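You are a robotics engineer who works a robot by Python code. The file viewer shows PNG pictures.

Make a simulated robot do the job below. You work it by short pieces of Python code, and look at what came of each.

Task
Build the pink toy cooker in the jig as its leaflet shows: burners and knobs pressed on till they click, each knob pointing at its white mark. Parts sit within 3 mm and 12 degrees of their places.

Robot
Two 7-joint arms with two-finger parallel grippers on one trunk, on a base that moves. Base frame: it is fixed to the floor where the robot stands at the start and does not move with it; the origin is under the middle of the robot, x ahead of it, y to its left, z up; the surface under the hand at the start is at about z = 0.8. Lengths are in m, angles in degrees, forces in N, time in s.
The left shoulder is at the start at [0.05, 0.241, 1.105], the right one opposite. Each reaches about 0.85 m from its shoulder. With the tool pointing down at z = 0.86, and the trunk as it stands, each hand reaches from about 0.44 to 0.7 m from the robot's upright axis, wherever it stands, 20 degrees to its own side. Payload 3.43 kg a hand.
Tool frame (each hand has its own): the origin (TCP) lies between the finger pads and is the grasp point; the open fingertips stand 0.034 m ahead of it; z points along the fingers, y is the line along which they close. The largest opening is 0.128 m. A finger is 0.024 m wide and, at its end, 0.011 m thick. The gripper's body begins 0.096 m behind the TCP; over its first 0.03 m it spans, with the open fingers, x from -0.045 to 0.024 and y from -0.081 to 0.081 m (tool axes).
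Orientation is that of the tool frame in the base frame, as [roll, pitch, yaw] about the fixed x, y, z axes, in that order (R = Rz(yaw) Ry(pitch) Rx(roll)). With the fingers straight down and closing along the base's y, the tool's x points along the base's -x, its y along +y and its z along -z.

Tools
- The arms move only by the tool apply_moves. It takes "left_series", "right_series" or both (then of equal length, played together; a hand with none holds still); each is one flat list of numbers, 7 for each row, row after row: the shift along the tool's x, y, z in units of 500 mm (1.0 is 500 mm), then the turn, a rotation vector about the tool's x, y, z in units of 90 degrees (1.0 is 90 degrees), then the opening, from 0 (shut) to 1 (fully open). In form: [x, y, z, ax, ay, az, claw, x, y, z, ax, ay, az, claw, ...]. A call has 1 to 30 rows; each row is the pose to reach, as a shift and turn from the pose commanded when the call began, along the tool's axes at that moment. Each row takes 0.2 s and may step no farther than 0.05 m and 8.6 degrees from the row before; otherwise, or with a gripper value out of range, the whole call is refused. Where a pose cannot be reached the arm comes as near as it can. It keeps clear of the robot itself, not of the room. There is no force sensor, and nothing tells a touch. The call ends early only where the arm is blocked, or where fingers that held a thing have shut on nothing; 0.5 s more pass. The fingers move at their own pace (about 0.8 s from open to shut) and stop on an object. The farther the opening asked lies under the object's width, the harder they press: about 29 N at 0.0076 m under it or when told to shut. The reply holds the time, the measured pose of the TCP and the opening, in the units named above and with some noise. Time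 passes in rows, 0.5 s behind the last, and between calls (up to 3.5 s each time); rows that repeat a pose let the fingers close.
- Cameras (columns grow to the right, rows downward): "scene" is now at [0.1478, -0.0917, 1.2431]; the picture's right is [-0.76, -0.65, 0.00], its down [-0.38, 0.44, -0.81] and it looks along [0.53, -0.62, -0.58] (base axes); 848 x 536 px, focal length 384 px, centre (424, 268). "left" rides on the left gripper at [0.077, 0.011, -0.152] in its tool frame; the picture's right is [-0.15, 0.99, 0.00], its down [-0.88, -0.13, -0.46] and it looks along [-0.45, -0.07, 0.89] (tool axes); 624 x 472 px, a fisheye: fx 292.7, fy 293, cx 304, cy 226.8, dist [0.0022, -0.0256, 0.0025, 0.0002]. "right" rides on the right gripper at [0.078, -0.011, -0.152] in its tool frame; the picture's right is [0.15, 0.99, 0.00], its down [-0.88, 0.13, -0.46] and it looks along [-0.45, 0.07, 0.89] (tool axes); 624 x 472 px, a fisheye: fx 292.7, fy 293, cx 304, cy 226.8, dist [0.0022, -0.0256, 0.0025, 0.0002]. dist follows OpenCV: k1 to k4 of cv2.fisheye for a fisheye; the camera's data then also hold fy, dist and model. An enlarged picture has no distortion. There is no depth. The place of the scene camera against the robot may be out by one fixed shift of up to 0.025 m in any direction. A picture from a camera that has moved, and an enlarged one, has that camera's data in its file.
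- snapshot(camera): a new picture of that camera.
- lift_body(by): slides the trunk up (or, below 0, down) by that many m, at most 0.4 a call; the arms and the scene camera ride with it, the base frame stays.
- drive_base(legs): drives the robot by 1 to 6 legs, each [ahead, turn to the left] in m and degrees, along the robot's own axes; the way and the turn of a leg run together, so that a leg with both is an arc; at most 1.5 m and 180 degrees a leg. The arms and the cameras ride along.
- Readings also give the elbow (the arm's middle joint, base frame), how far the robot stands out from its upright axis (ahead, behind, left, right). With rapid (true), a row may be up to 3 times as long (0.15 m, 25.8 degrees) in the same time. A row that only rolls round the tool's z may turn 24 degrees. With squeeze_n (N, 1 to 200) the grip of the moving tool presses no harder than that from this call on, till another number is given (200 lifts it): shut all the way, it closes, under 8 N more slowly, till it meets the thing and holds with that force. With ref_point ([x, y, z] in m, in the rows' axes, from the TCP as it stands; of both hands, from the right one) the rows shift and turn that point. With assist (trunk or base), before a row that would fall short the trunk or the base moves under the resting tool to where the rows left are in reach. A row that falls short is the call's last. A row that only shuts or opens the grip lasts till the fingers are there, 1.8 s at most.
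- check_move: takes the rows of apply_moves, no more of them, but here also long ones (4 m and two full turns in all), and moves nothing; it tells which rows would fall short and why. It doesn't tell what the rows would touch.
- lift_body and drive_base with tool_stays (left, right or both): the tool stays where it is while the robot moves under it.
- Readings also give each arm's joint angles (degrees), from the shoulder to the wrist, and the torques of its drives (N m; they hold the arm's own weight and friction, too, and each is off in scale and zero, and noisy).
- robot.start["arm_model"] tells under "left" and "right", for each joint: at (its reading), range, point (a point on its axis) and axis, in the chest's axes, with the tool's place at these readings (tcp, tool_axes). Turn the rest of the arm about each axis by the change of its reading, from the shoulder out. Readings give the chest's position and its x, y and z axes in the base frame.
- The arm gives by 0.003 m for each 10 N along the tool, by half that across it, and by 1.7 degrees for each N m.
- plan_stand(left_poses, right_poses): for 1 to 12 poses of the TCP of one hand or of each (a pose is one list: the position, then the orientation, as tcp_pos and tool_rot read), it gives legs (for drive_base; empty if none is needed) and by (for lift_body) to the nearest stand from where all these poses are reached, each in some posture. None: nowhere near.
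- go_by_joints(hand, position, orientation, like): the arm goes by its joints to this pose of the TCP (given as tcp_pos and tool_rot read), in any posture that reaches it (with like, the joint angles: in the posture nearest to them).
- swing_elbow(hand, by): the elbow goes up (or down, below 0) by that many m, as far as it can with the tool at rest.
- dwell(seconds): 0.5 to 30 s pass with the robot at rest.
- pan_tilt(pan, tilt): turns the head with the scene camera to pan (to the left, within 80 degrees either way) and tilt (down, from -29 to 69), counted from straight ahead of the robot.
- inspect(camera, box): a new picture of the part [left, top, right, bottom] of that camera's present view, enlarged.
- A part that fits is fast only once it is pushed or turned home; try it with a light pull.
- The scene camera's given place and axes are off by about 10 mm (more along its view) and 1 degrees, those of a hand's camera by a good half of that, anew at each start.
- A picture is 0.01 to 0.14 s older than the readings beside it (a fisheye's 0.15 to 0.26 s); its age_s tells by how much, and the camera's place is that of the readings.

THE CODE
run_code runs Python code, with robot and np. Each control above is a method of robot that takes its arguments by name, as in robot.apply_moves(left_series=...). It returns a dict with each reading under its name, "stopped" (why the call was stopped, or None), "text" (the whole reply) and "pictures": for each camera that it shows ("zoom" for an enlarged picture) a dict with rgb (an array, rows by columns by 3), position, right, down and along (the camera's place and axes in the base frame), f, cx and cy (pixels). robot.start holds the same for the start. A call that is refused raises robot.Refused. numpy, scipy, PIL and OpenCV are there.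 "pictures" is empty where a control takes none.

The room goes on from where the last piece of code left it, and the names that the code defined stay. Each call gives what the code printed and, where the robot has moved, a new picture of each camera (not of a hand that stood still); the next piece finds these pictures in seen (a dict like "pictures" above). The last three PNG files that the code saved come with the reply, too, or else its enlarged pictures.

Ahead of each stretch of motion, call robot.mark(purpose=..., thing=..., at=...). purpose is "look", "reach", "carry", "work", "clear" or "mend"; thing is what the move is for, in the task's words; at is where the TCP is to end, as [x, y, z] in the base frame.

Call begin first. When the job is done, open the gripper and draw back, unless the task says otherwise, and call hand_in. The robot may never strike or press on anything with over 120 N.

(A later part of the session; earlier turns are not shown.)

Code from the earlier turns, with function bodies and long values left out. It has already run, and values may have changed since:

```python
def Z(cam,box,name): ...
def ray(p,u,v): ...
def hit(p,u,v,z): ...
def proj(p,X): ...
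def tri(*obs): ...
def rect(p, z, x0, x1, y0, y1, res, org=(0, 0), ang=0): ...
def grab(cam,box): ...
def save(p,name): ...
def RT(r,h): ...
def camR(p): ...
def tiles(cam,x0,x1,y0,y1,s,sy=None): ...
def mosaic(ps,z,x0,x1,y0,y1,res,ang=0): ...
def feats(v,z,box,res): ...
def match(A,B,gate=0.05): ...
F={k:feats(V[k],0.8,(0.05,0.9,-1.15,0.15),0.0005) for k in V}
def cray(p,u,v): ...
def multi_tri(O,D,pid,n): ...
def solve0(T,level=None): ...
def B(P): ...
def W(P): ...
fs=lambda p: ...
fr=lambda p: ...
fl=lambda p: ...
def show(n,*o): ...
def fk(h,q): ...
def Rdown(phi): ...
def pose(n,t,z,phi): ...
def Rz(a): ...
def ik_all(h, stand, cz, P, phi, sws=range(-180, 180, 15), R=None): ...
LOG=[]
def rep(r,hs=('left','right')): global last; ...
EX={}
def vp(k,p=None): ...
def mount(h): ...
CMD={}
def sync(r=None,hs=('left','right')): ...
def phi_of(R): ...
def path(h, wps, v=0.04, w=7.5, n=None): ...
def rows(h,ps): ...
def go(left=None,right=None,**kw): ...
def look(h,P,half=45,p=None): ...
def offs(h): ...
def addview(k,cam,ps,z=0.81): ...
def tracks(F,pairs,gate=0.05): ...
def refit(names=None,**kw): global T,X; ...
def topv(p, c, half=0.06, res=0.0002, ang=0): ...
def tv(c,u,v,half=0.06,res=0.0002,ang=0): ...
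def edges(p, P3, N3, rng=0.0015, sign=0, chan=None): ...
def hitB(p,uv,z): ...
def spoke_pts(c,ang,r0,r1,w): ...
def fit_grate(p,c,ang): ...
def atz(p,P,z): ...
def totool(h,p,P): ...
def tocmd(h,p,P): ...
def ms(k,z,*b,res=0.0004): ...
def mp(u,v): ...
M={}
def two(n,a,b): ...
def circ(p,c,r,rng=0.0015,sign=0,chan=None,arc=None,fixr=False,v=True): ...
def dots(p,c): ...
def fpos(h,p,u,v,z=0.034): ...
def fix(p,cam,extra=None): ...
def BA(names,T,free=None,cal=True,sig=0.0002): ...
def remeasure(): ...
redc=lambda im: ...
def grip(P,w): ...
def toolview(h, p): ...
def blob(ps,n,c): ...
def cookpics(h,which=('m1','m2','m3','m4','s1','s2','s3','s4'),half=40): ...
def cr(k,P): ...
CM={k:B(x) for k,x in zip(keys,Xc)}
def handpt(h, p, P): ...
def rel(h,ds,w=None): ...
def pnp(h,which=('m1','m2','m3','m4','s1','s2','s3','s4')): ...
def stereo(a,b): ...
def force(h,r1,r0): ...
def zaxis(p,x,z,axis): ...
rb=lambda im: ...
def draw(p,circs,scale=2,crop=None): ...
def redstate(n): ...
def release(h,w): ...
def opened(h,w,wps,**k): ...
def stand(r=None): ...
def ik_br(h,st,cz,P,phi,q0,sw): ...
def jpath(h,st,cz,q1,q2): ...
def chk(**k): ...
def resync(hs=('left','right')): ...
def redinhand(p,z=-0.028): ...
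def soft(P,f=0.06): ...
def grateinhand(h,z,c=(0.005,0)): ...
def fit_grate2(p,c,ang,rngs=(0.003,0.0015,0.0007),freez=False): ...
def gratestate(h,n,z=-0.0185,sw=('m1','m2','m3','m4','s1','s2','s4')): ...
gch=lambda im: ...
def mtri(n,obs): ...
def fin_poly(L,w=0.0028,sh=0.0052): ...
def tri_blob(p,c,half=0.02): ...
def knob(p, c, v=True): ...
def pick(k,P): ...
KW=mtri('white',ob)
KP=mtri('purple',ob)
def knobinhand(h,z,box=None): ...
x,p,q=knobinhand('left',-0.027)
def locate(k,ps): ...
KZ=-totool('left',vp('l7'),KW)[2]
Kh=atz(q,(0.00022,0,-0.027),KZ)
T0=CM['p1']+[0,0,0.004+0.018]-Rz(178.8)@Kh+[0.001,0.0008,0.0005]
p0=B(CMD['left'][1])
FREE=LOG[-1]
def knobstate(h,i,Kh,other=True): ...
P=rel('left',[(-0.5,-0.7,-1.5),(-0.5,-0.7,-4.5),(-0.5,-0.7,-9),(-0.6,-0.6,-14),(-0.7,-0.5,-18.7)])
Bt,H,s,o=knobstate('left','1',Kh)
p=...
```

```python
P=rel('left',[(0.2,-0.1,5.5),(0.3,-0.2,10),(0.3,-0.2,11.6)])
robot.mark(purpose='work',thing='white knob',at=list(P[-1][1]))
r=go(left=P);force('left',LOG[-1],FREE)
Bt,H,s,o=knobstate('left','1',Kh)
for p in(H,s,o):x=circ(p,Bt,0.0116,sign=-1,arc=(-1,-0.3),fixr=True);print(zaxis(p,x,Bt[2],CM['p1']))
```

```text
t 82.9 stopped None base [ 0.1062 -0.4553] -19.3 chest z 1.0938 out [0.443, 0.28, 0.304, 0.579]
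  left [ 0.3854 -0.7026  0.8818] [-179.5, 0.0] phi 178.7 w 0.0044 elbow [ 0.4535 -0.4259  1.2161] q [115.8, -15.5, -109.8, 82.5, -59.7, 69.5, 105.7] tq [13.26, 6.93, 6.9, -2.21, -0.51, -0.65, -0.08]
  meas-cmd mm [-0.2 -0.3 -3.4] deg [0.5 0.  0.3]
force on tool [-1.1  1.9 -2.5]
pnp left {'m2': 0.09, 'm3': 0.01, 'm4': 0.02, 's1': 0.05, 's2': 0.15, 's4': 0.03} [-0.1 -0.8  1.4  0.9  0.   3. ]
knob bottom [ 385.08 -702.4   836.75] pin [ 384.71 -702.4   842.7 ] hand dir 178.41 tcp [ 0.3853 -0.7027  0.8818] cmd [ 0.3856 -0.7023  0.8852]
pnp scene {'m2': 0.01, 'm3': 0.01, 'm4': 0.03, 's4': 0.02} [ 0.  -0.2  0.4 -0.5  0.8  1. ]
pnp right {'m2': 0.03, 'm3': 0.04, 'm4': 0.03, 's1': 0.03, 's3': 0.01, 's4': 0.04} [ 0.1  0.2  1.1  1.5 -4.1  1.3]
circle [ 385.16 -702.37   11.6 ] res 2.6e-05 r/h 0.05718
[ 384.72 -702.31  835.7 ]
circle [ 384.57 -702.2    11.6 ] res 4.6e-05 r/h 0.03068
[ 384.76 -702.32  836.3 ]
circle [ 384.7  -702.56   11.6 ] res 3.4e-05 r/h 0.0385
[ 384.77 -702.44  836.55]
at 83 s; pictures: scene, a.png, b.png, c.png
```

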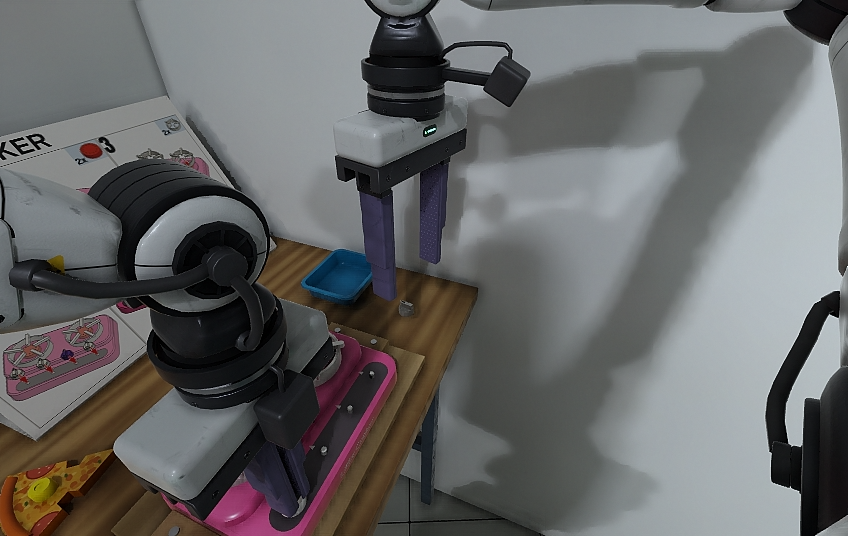

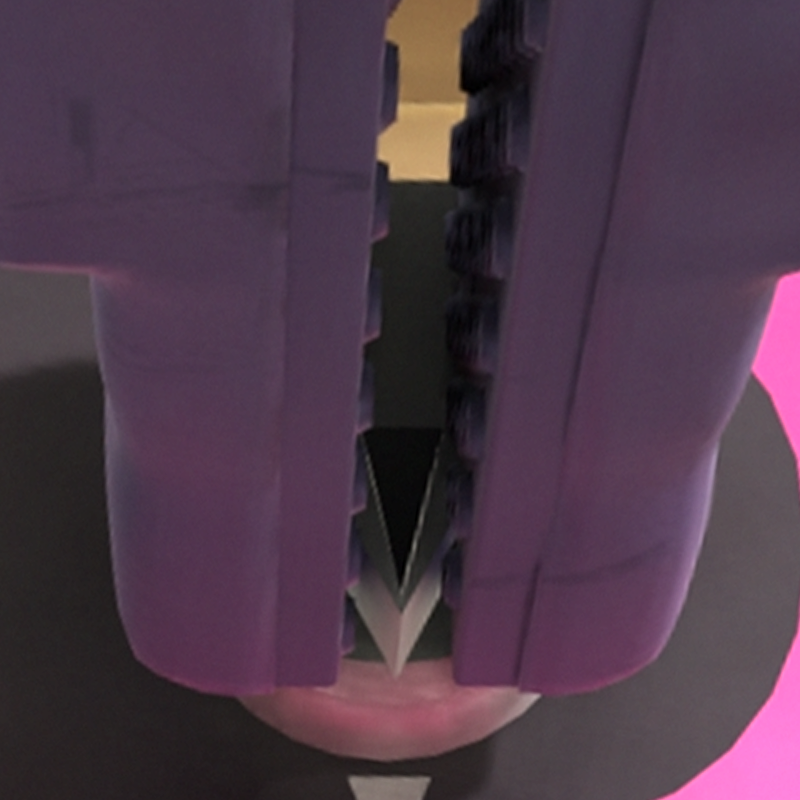

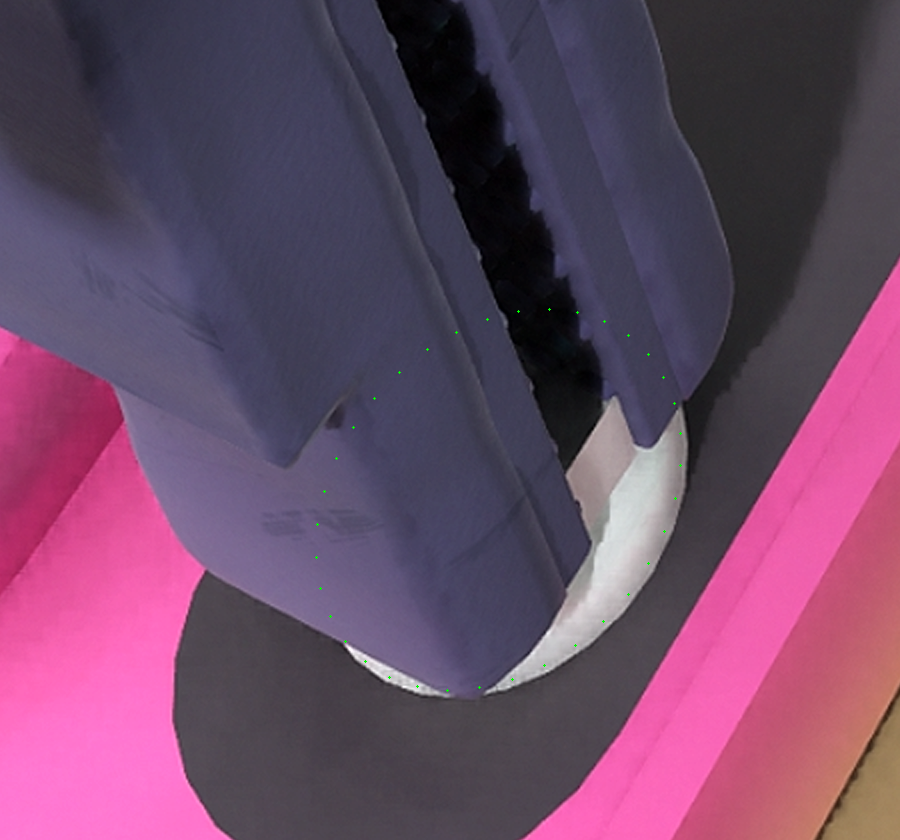

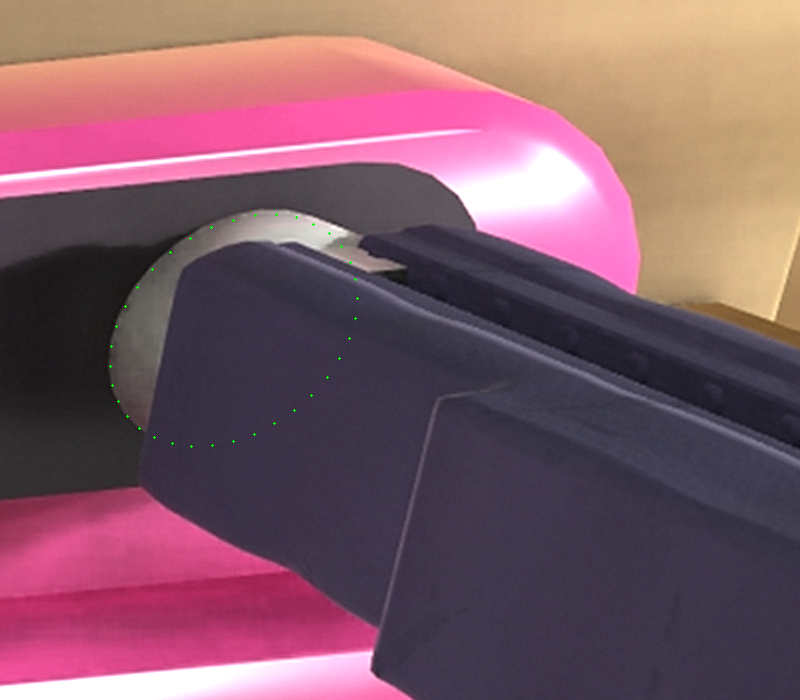

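```python
a=fs(grab('scene',[0,130,420,536]));save(a,'a');R,t=RT(last,'left')
print(proj(a,t+R@[0.077,0.011,-0.152]),proj(a,t+R@[-0.077,-0.011,-0.152]))
b=grab('right',[440,150,620,400]);save(b,'b')
```

```text
[206.9916 237.2706] [436.8589 374.3127]
at 83 s; pictures: a.png, b.png
```

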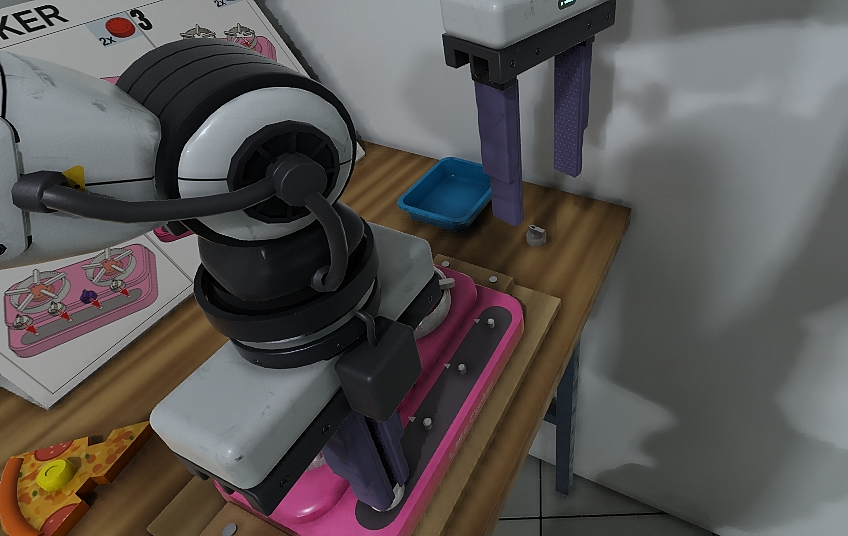

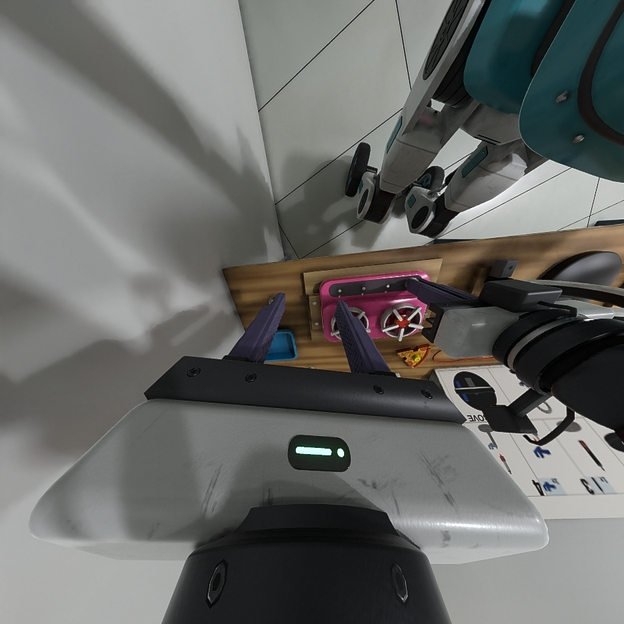

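```python
p0=B(CMD['left'][1]);c=KP+[-0.0012,0.0012,0]
P=soft(opened('left',0.018,[(p0[0],p0[1],0.925,179),(0.48,-0.68,0.96,190),(0.59,-0.47,0.965,218),(0.632,-0.25,0.935,243),(c[0],c[1],0.888,249.9),(c[0],c[1],0.865,249.9)],v=0.04))
print(len(P));chk(left=P+[(P[-1][0],P[-1][1]-[0,0,0.026],0.1)])
robot.mark(purpose='reach',thing='purple knob',at=list(W([c[0],c[1],0.844])))
r=go(left=P)
x,p,q=knobinhand('left',-0.049);save(p,'a')
locate('l8',[p,look('left',(0.52,-0.03,0.81),70),look('left',(0.66,0.07,0.81),70),look('left',(0.74,-0.2,0.86),70),look('left',(0.63,-0.28,0.81),70)])
x=knob(vp('l8',p),KP);kt=totool('left',vp('l8'),np.r_[x[:2],KP[2]]);print('tool',kt,'tcp',handpt('left',vp('l8'),np.zeros(3)))
s=fix(look('scene',CM['p1']+[0,0,0.01],62),'scene',pnp('scene',('m2','m3','m4','s3','s4')));save(s,'b');knob(s,np.r_[CM['p1'][:2],0.8545])
```

```text
22
every row is in reach
t 88.1 stopped None base [ 0.1062 -0.4552] -19.3 chest z 1.0956 out [0.481, 0.28, 0.601, 0.58]
  left [ 0.6377 -0.1951  0.8657] [179.5, -0.1] phi -110.3 w 0.0185 elbow [0.4157 0.009  1.1322] q [118.7, 75.1, -122.7, 104.4, -84.6, 83.2, 115.9] tq [9.47, -2.12, 7.49, 0.95, -0.12, 0.07, -0.06]
  meas-cmd mm [ 1.5 -0.1  0.7] deg [-0.5  0.1  0.2]
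knob [   1.026   -0.719 -179.618    1.022] z -0.049 res 1.9e-05
knob in hand by size [ 0.0006 -0.0007 -0.048 ] at given z [ 0.001  -0.0007]
341 9.47077693165888e-05 [ 0.3041 -1.48    1.9071 -1.3733  0.0761 -0.3523]
knob [ 637.297 -196.431   69.887    1.016] z 0.8164 res 1.7e-05
tool [-0.0006 -0.0007  0.0479] tcp [ 0.6379 -0.1961  0.8643]
pnp scene {'m2': 0.01, 'm3': 0.03, 'm4': 0.01, 's3': 0.01, 's4': 0.02} [ 0.3 -0.2  0.2 -0.3  0.5  0.8]
knob [ 385.277 -702.418   -1.876    1.028] z 0.8545 res 2.2e-05
at 88 s; pictures: scene, left, a.png, b.png
```

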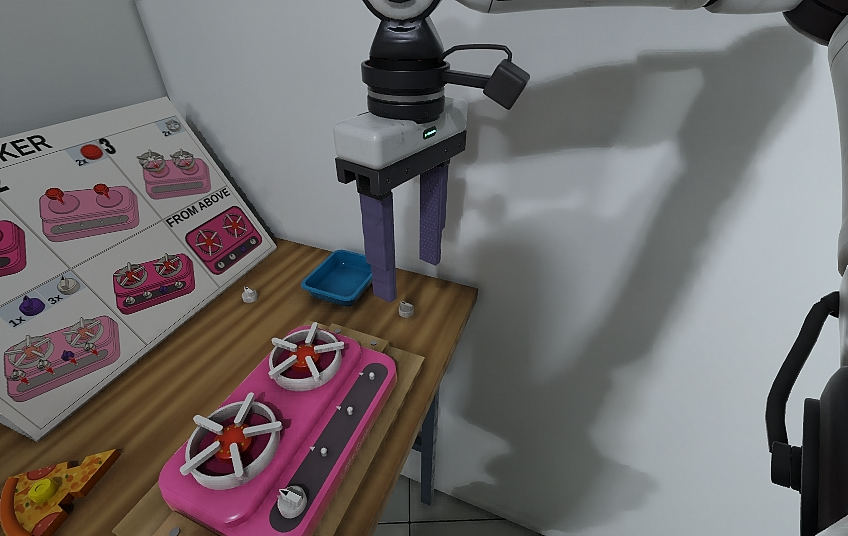

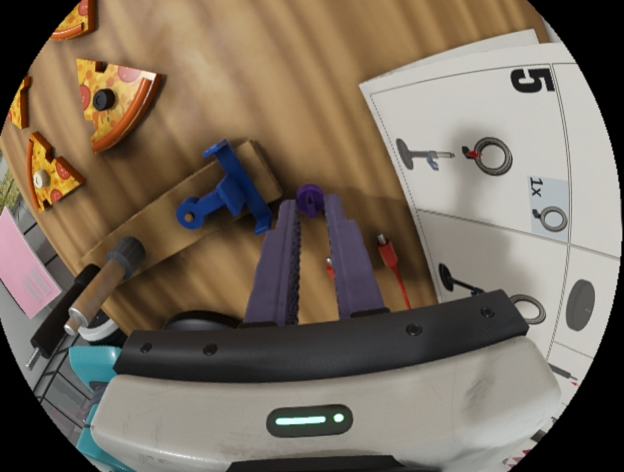

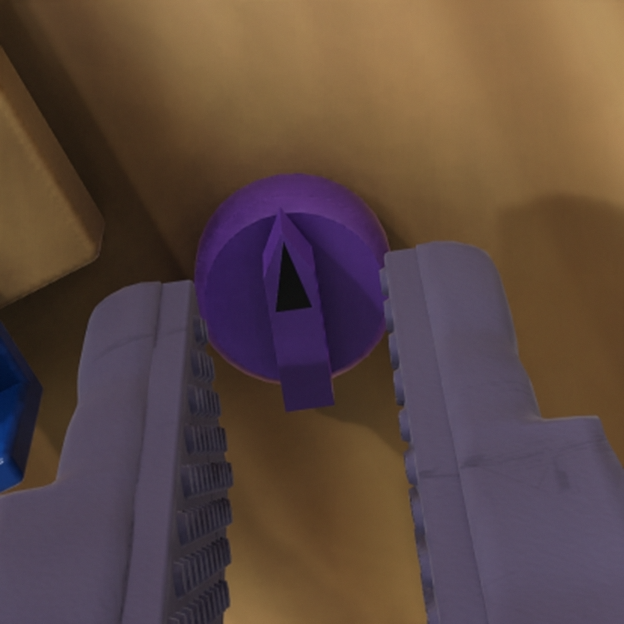

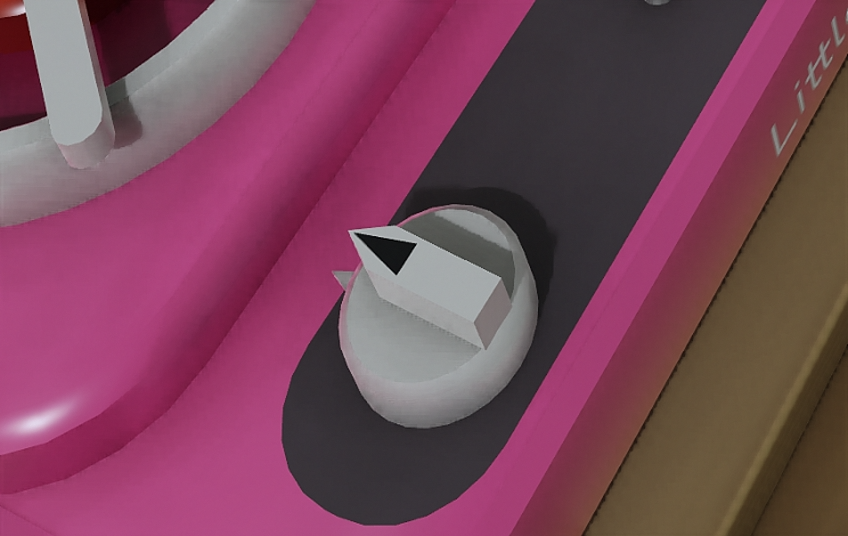

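```python
c=B(CMD['left'][1])+Rz(249.9)@[0.0006,-0.0007,-0.021]
P=grip(path('left',[(c[0],c[1],c[2]+0.010,250.2,0.017),(*c,250.2,0.017)],v=0.015),0.0);chk(left=P)
robot.mark(purpose='reach',thing='purple knob',at=list(P[-1][1]))
r=go(left=P)
p=grab('left',[268,160,358,250]);q=toolview('left',p);save(np.clip(topv(q,(0,0,-0.027),0.02,0.00005)*1.6,0,255).astype(np.uint8),'c')
locate('l9',[p,look('left',(0.52,-0.03,0.81),70),look('left',(0.66,0.07,0.81),70),look('left',(0.74,-0.2,0.86),70),look('left',(0.63,-0.28,0.81),70)])
kt=totool('left',vp('l9'),KP);print('tool',kt)
assert r['stopped'] is None and 0.003<r['left_gripper_width']<0.007 and np.linalg.norm(kt-[0,0,0.027])<0.002
P=path('left',[(c[0],c[1],0.885,250),(0.625,-0.24,0.94,240),(0.59,-0.35,0.965,228)],v=0.04);chk(left=P)
robot.mark(purpose='carry',thing='purple knob',at=list(W(CM['p3']+[0,0,0.039])))
r=go(left=P);assert r['stopped'] is None and r['left_gripper_width']>0.003
rep(robot.drive_base(legs=[[0.0,-14]]));resync()
```

```text
every row is in reach
t 89.8 stopped None base [ 0.1062 -0.4552] -19.3 chest z 1.0956 out [0.48, 0.28, 0.601, 0.58]
  left [ 0.6369 -0.1965  0.8451] [179.6, -0.1] phi -110.0 w 0.0044 elbow [0.4163 0.006  1.1275] q [116.1, 75.0, -123.4, 104.4, -85.9, 80.2, 116.6] tq [9.36, -1.89, 6.75, 0.99, -0.07, 0.06, -0.1]
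  meas-cmd mm [ 1.6 -1.3  1.1] deg [-0.4  0.1  0.2]
Traceback (most recent call last):
  File "code68", line 7, in <module>
    locate('l9',[p,look('left',(0.52,-0.03,0.81),70),look('left',(0.66,0.07,0.81),70),look('left',(0.74,-0.2,0.86),70),look('left',(0.63,-0.28,0.81),70)])
                                                     ~~~~^^^^^^^^^^^^^^^^^^^^^^^^^^^^
  File "code16", line 8, in look
    return grab(h,[max(0,u-half),max(0,v-hy),min(Wd,u+half),min(H,v+hy)])
  File "code5", line 6, in grab
    return robot.inspect(camera=cam,box=[int(b) for b in box])['pictures']['zoom']
           ~~~~~~~~~~~~~^^^^^^^^^^^^^^^^^^^^^^^^^^^^^^^^^^^^^^
Refused: -7 is not a number from 0 to 472
at 90 s; pictures: scene, left, c.png
```

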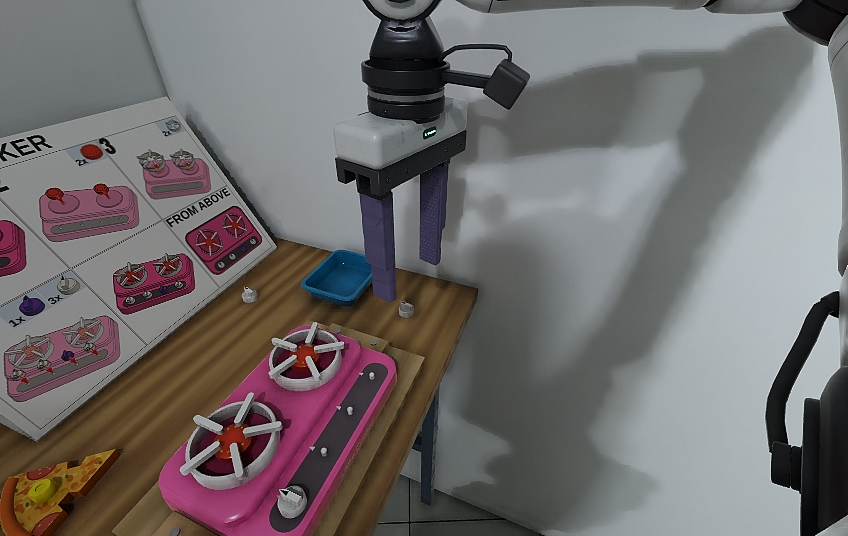

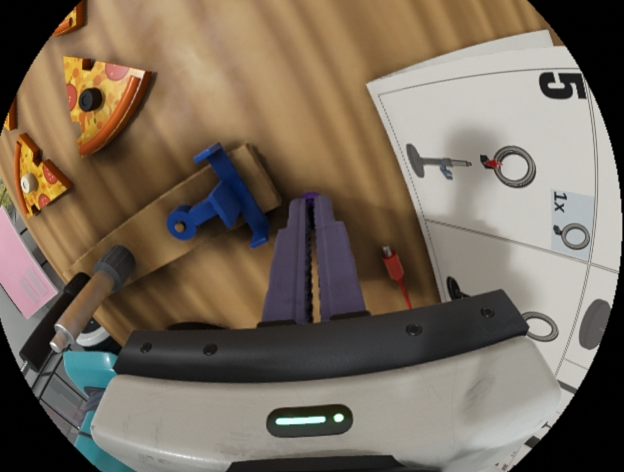

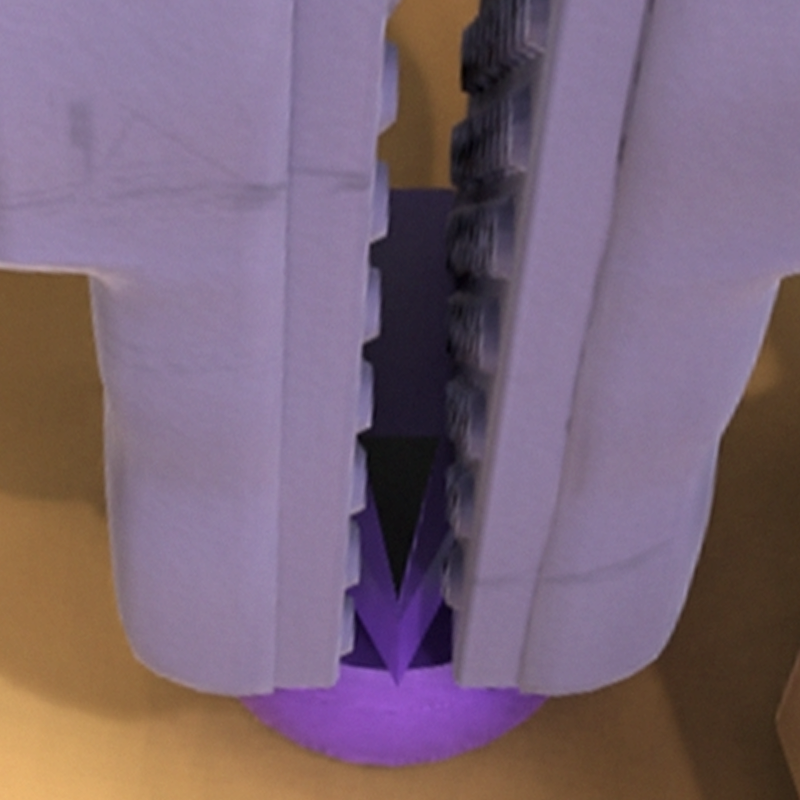

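```python
locate('l9',[p,look('left',(0.52,-0.03,0.81),70),look('left',(0.74,-0.2,0.86),70),look('left',(0.63,-0.28,0.81),70)])
kt=totool('left',vp('l9'),KP);print('tool',kt);Kh=atz(q,(-0.00023,0.0001,-0.027),-kt[2]);print(Kh)
P=path('left',[(c[0],c[1],0.885,250),(0.625,-0.24,0.94,240),(0.59,-0.35,0.965,228)],v=0.04);chk(left=P)
robot.mark(purpose='carry',thing='purple knob',at=list(W(CM['p3']+[0,0,0.039])))
r=go(left=P);assert r['stopped'] is None and r['left_gripper_width']>0.003
rep(robot.drive_base(legs=[[0.0,-14]]));resync()
T0=CM['p3']+[0,0,0.004+0.018]-Rz(178.8)@Kh+[0.0003,0,0.001]
P=soft(path('left',[(0.53,-0.66,0.96,198),(T0[0]+0.02,T0[1]+0.012,T0[2]+0.04,181),(*T0,179)],v=0.035));print(len(P));chk(left=P+[(P[-1][0],P[-1][1]-[0,0,0.02],0)])
```

```text
205 8.857742622654649e-05 [-1.1984 -0.4632  1.0057 -1.2955 -1.0209 -1.5476]
tool [0.0002 0.     0.0279]
[ 0.0002  0.0001 -0.0279]
every row is in reach
t 91.8 stopped None base [ 0.1062 -0.4552] -19.3 chest z 1.0948 out [0.491, 0.28, 0.549, 0.58]
  left [ 0.5899 -0.3506  0.9643] [180.0, -0.3] phi -132.1 w 0.0044 elbow [ 0.4732 -0.076   1.2012] q [124.0, 53.5, -112.9, 109.1, -70.0, 88.7, 118.4] tq [9.91, -0.74, 7.14, -0.68, -0.05, 0.14, -0.11]
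  meas-cmd mm [-0.1 -0.6 -0.7] deg [-0.   0.3  0.1]
t 93.3 stopped None base [ 0.1063 -0.4568] -33.2 chest z 1.0949 out [0.491, 0.28, 0.549, 0.58]
  left [ 0.5995 -0.4697  0.965 ] [179.9, -0.2] phi -146.2 w 0.0044 elbow [ 0.5529 -0.1737  1.2016] q [124.0, 53.6, -112.9, 109.1, -70.1, 88.8, 118.3] tq [11.57, -1.01, 6.25, -0.99, 0.0, 0.16, -0.08]
  right [ 0.241  -0.9558  0.9891] [-180.0, 0.2] phi -29.0 w 0.0696 elbow [-0.0615 -0.9508  1.2339] q [-24.6, 119.3, 34.6, 111.8, 116.9, -86.1, 31.5] tq [7.45, 7.56, 5.04, -3.21, 0.04, -0.04, -0.01]
16
every row is in reach
at 93 s; pictures: scene, right, left, 721_zoom.png, 723_zoom.png, 725_zoom.png
```

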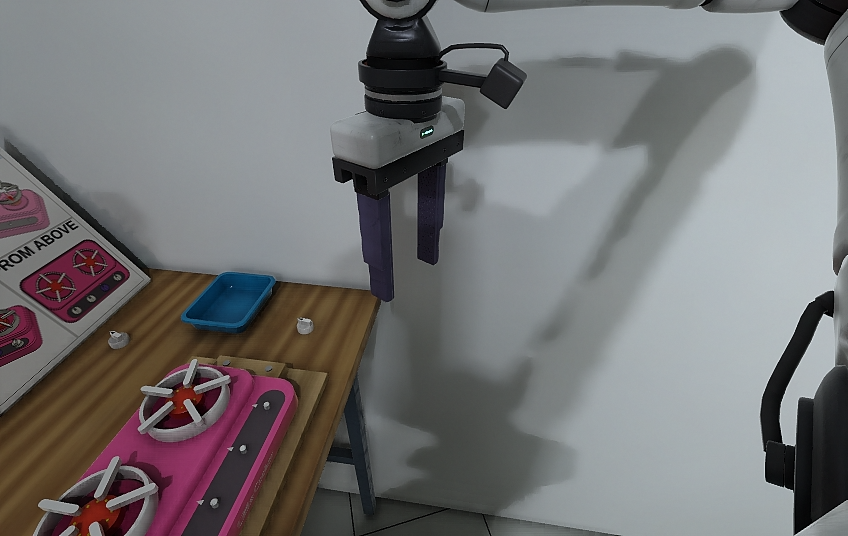

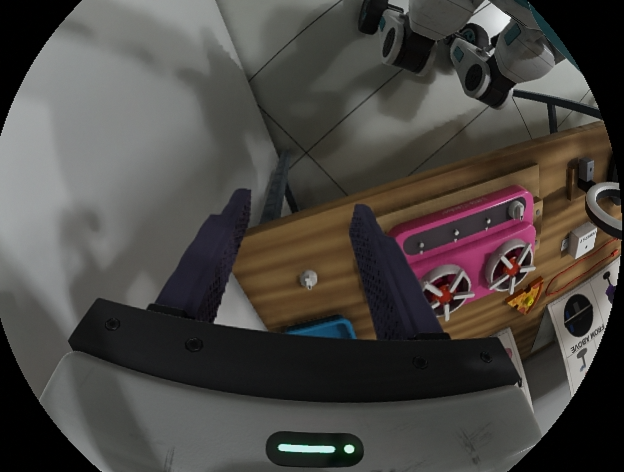

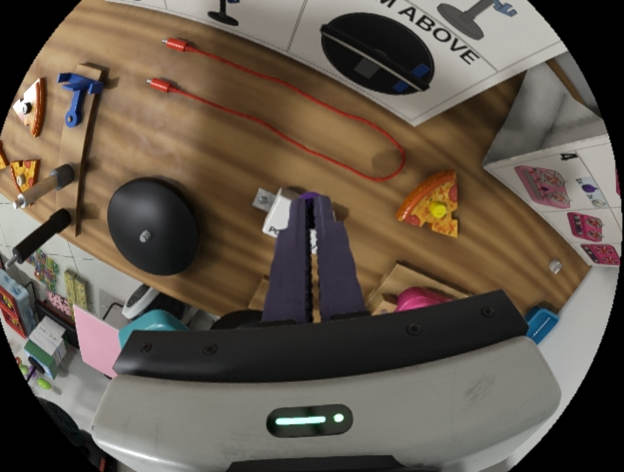

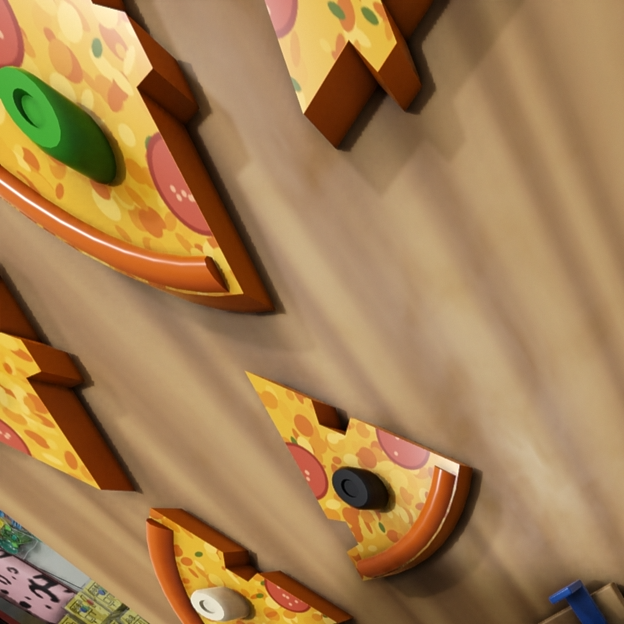

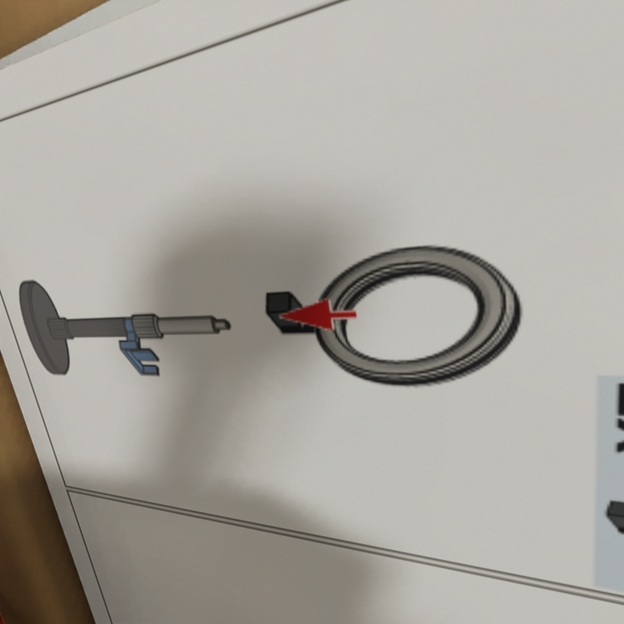

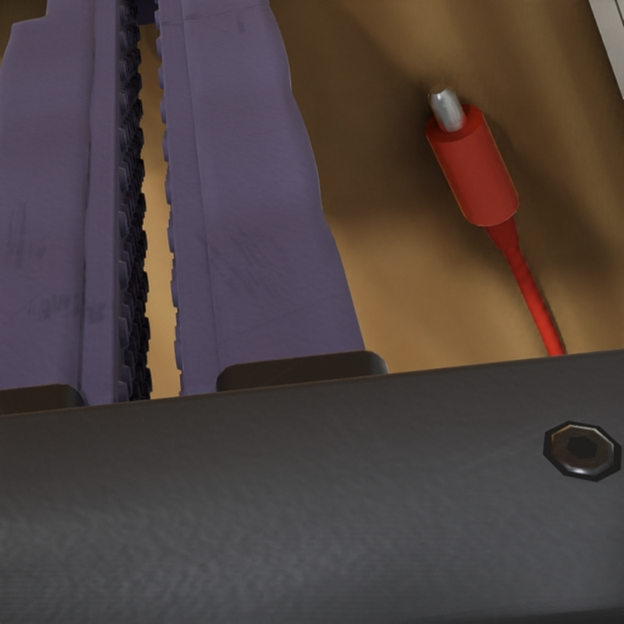

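```python
for R_,t_,g_ in P[-7:]:print(B(t_))
exs=pnp('scene',('m2','m3','m4','s3','s4'));KB=(M['kb tip']+M['kb tail'])/2;KR=(M['kr tip']+M['kr tail'])/2
xb=knob(fix(look('scene',KB,60),'scene',exs),KB);xr=knob(fix(look('scene',KR,60),'scene',exs),KR);print(KB,KR)
r=go(left=P);FREE=LOG[-1]
Bt,H,s,o=knobstate('left','3',Kh)
pur=lambda im:((im[...,2]-im[...,1])/(im.sum(2)+10))[...,None]*255
for p in(H,s,o):circ(p,Bt,0.0116,sign=-1,chan=pur,arc=(-1,-0.3),fixr=True)
```

```text
[ 0.4678 -0.7356  0.9524]
[ 0.4435 -0.7583  0.9477]
[ 0.4183 -0.7793  0.9404]
[ 0.3954 -0.7957  0.9241]
[ 0.387  -0.8007  0.904 ]
[ 0.3834 -0.8024  0.8942]
[ 0.3831 -0.8025  0.8936]
pnp scene {'m2': 0.01, 'm3': 0.01, 'm4': 0.03, 's3': 0.02, 's4': 0.01} [ 0.4 -0.2  0.3  0.   0.6  0.9]
knob [ 653.783 -947.098  -18.457    1.033] z 0.8186 res 3.3e-05
knob [  404.245 -1009.907    -9.88      1.048] z 0.8172 res 5.8e-05
[ 0.6543 -0.9482  0.8186] [ 0.4039 -1.0109  0.8172]
t 96.8 stopped None base [ 0.1063 -0.4568] -33.3 chest z 1.0957 out [0.517, 0.28, 0.303, 0.58]
  left [ 0.3848 -0.8022  0.8908] [180.0, -0.2] phi 179.2 w 0.0044 elbow [ 0.4669 -0.5138  1.1718] q [105.6, -14.1, -104.0, 66.2, -68.8, 80.4, 109.1] tq [13.65, 4.59, 6.05, -0.58, -0.06, 0.07, -0.09]
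  meas-cmd mm [ 1.6  0.3 -2.8] deg [ 0.   0.2 -0.2]
pnp left {'m1': 0.03, 'm2': 0.16, 'm4': 0.13, 's1': 0.03, 's2': 0.2, 's3': 0.08, 's4': 0.03} [ 0.3  0.6  0.8 -1.3  0.3  3.1]
knob bottom [ 385.06 -802.19  846.28] pin [ 382.65 -802.61  842.7 ] hand dir 179.02 tcp [ 0.3851 -0.8021  0.8922] cmd [ 0.3831 -0.8025  0.8936]
pnp scene {'m2': 0.01, 'm4': 0.02, 's4': 0.02} [ 0.1 -0.1  0.3  0.2  1.1  0.4]
pnp right {'m2': 0.09, 's1': 0.14, 's2': 0.13} [ 1.6 -1.4  0.  -0.2 -3.5  2.7]
circle [ 385.2  -801.96   11.6 ] res 5e-05 r/h 0.0569
circle [ 384.42 -802.3    11.6 ] res 6.1e-05 r/h 0.03131
circle [ 384.69 -802.14   11.6 ] res 6.3e-05 r/h 0.03978
at 97 s; pictures: scene, left, a.png, b.png, c.png
```

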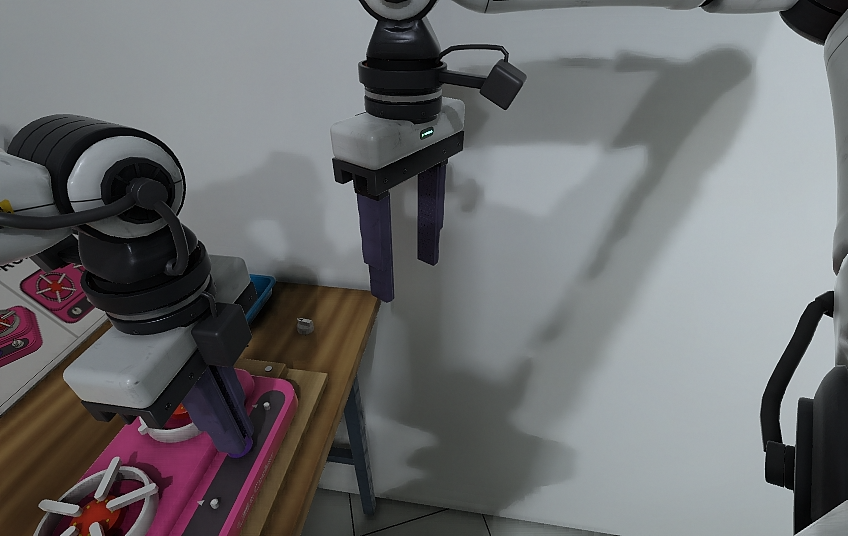

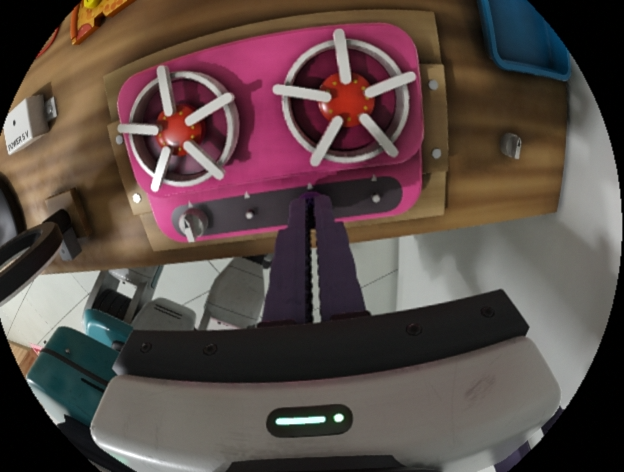

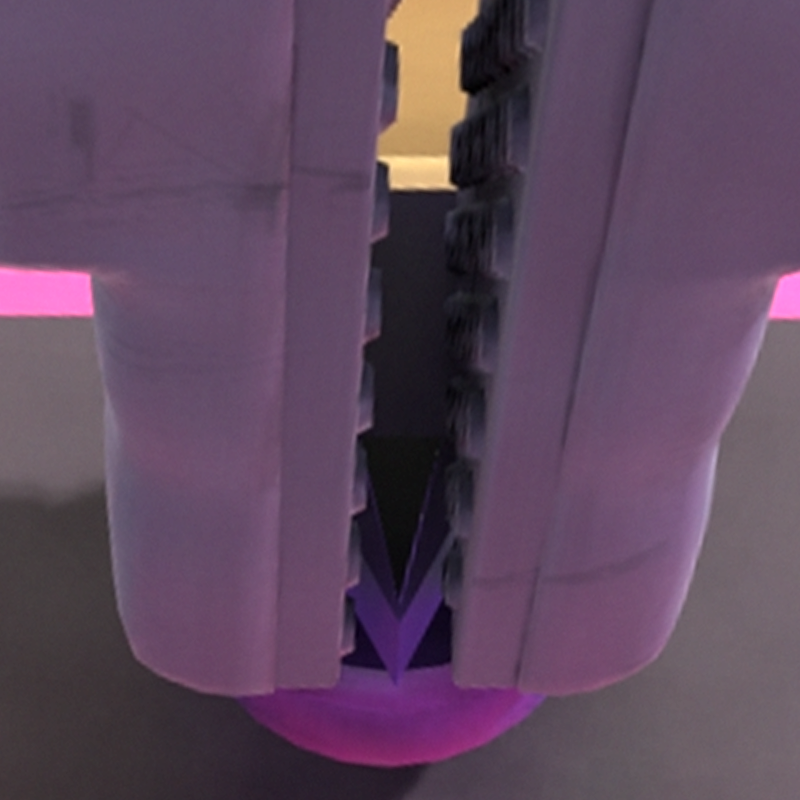

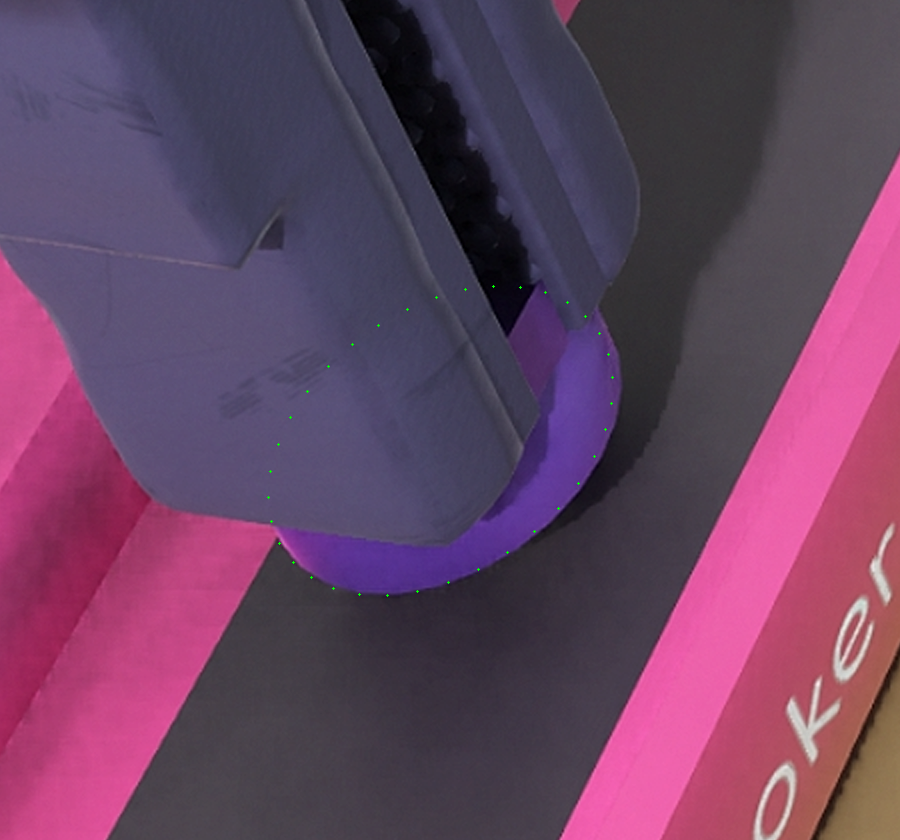

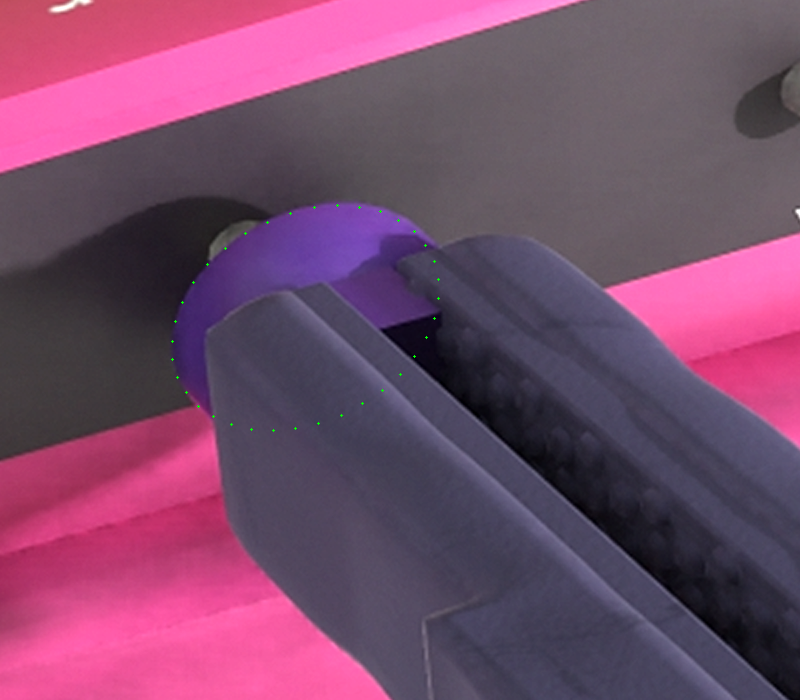

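```python
P=rel('left',[(-2.0,-0.35,-1.0),(-2.0,-0.35,-4),(-2.0,-0.35,-9),(-2.1,-0.3,-14),(-2.2,-0.2,-19)]);chk(left=P)
robot.mark(purpose='work',thing='purple knob',at=list(P[2][1]))
r=go(left=P);force('left',LOG[-1],FREE)
Bt,H,s,o=knobstate('left','3',Kh)
for p in(H,s,o):x=circ(p,Bt,0.0116,sign=-1,chan=pur,arc=(-1,-0.3),fixr=True,v=False);print(zaxis(p,x,Bt[2],CM['p3']))
assert abs(Bt[2]-0.8367)<0.001
P=rel('left',[(0.2,-0.1,5.5),(0.2,-0.15,10),(0.2,-0.15,11.8)])
r=go(left=P);force('left',LOG[-1],FREE)
Bt,H,s,o=knobstate('left','3',Kh)
for p in(H,s,o):x=circ(p,Bt,0.0116,sign=-1,chan=pur,arc=(-1,-0.3),fixr=True,v=False);print(zaxis(p,x,Bt[2],CM['p3']))
```

```text
every row is in reach
t 98.1 stopped None base [ 0.1063 -0.4567] -33.3 chest z 1.0947 out [0.515, 0.28, 0.304, 0.579]
  left [ 0.3817 -0.8007  0.8822] [180.0, -0.3] phi 179.3 w 0.0044 elbow [ 0.466  -0.5167  1.1658] q [104.6, -14.6, -104.8, 66.2, -69.5, 79.5, 109.4] tq [5.55, 1.89, 0.91, 0.44, -0.54, -1.12, -0.06]
  meas-cmd mm [0.7 2.  7.6] deg [ 0.   0.3 -0.3]
force on tool [-0.1  6.5 23.6]
pnp left {'m1': 6.07, 'm2': 0.24, 'm4': 0.05, 's2': 0.1, 's3': 0.07, 's4': 0.02} [ 0.6  0.5  1.7 -0.5  3.3  3.7]
knob bottom [ 382.96 -802.85  836.37] pin [ 382.65 -802.61  842.7 ] hand dir 179.02 tcp [ 0.3829 -0.8026  0.8823] cmd [ 0.3809 -0.8027  0.8746]
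pnp scene {'m2': 0.0, 'm4': 0.01, 's4': 0.01} [ 0.1 -0.2  0.4  0.1  0.9  0.4]
pnp right {'m2': 0.04, 'm4': 0.0, 's1': 0.12, 's2': 0.11} [-0.  -0.6 -0.6 -0.5 -3.2  3.1]
[ 382.65 -802.56  835.33]
[ 382.71 -802.54  836.31]
[ 382.63 -802.58  836.51]
t 98.9 stopped None base [ 0.1063 -0.4568] -33.3 chest z 1.0964 out [0.515, 0.28, 0.303, 0.579]
  left [ 0.3817 -0.8008  0.8822] [-179.8, -0.3] phi 179.2 w 0.0044 elbow [ 0.466  -0.5167  1.1658] q [104.9, -14.5, -104.7, 66.4, -69.3, 79.7, 109.5] tq [15.71, 5.13, 7.83, -1.59, -0.17, -0.39, -0.08]
  meas-cmd mm [ 0.6  2.1 -4.2] deg [ 0.2  0.3 -0.2]
force on tool [-0.1  2.1 -5.2]
pnp left {'m2': 0.16, 'm4': 0.09, 's2': 0.11, 's3': 0.09, 's4': 0.02} [-0.1 -0.5  1.4 -0.5  2.5  1.7]
knob bottom [ 382.95 -802.72  836.49] pin [ 382.65 -802.61  842.7 ] hand dir 179.0 tcp [ 0.383  -0.8027  0.8824] cmd [ 0.3811 -0.8029  0.8864]
pnp scene {'m2': 0.0, 'm4': 0.01, 's4': 0.01} [ 0.1 -0.1  0.4  0.   1.   0.2]
pnp right {'s1': 0.05, 's2': 0.05} [-1.1 -0.8 -0.2  0.8 -2.8 -0.9]
[ 382.66 -802.47  835.56]
[ 382.69 -802.56  836.32]
[ 383.05 -803.33  835.98]
at 99 s; pictures: scene, left, a.png, b.png, c.png
```

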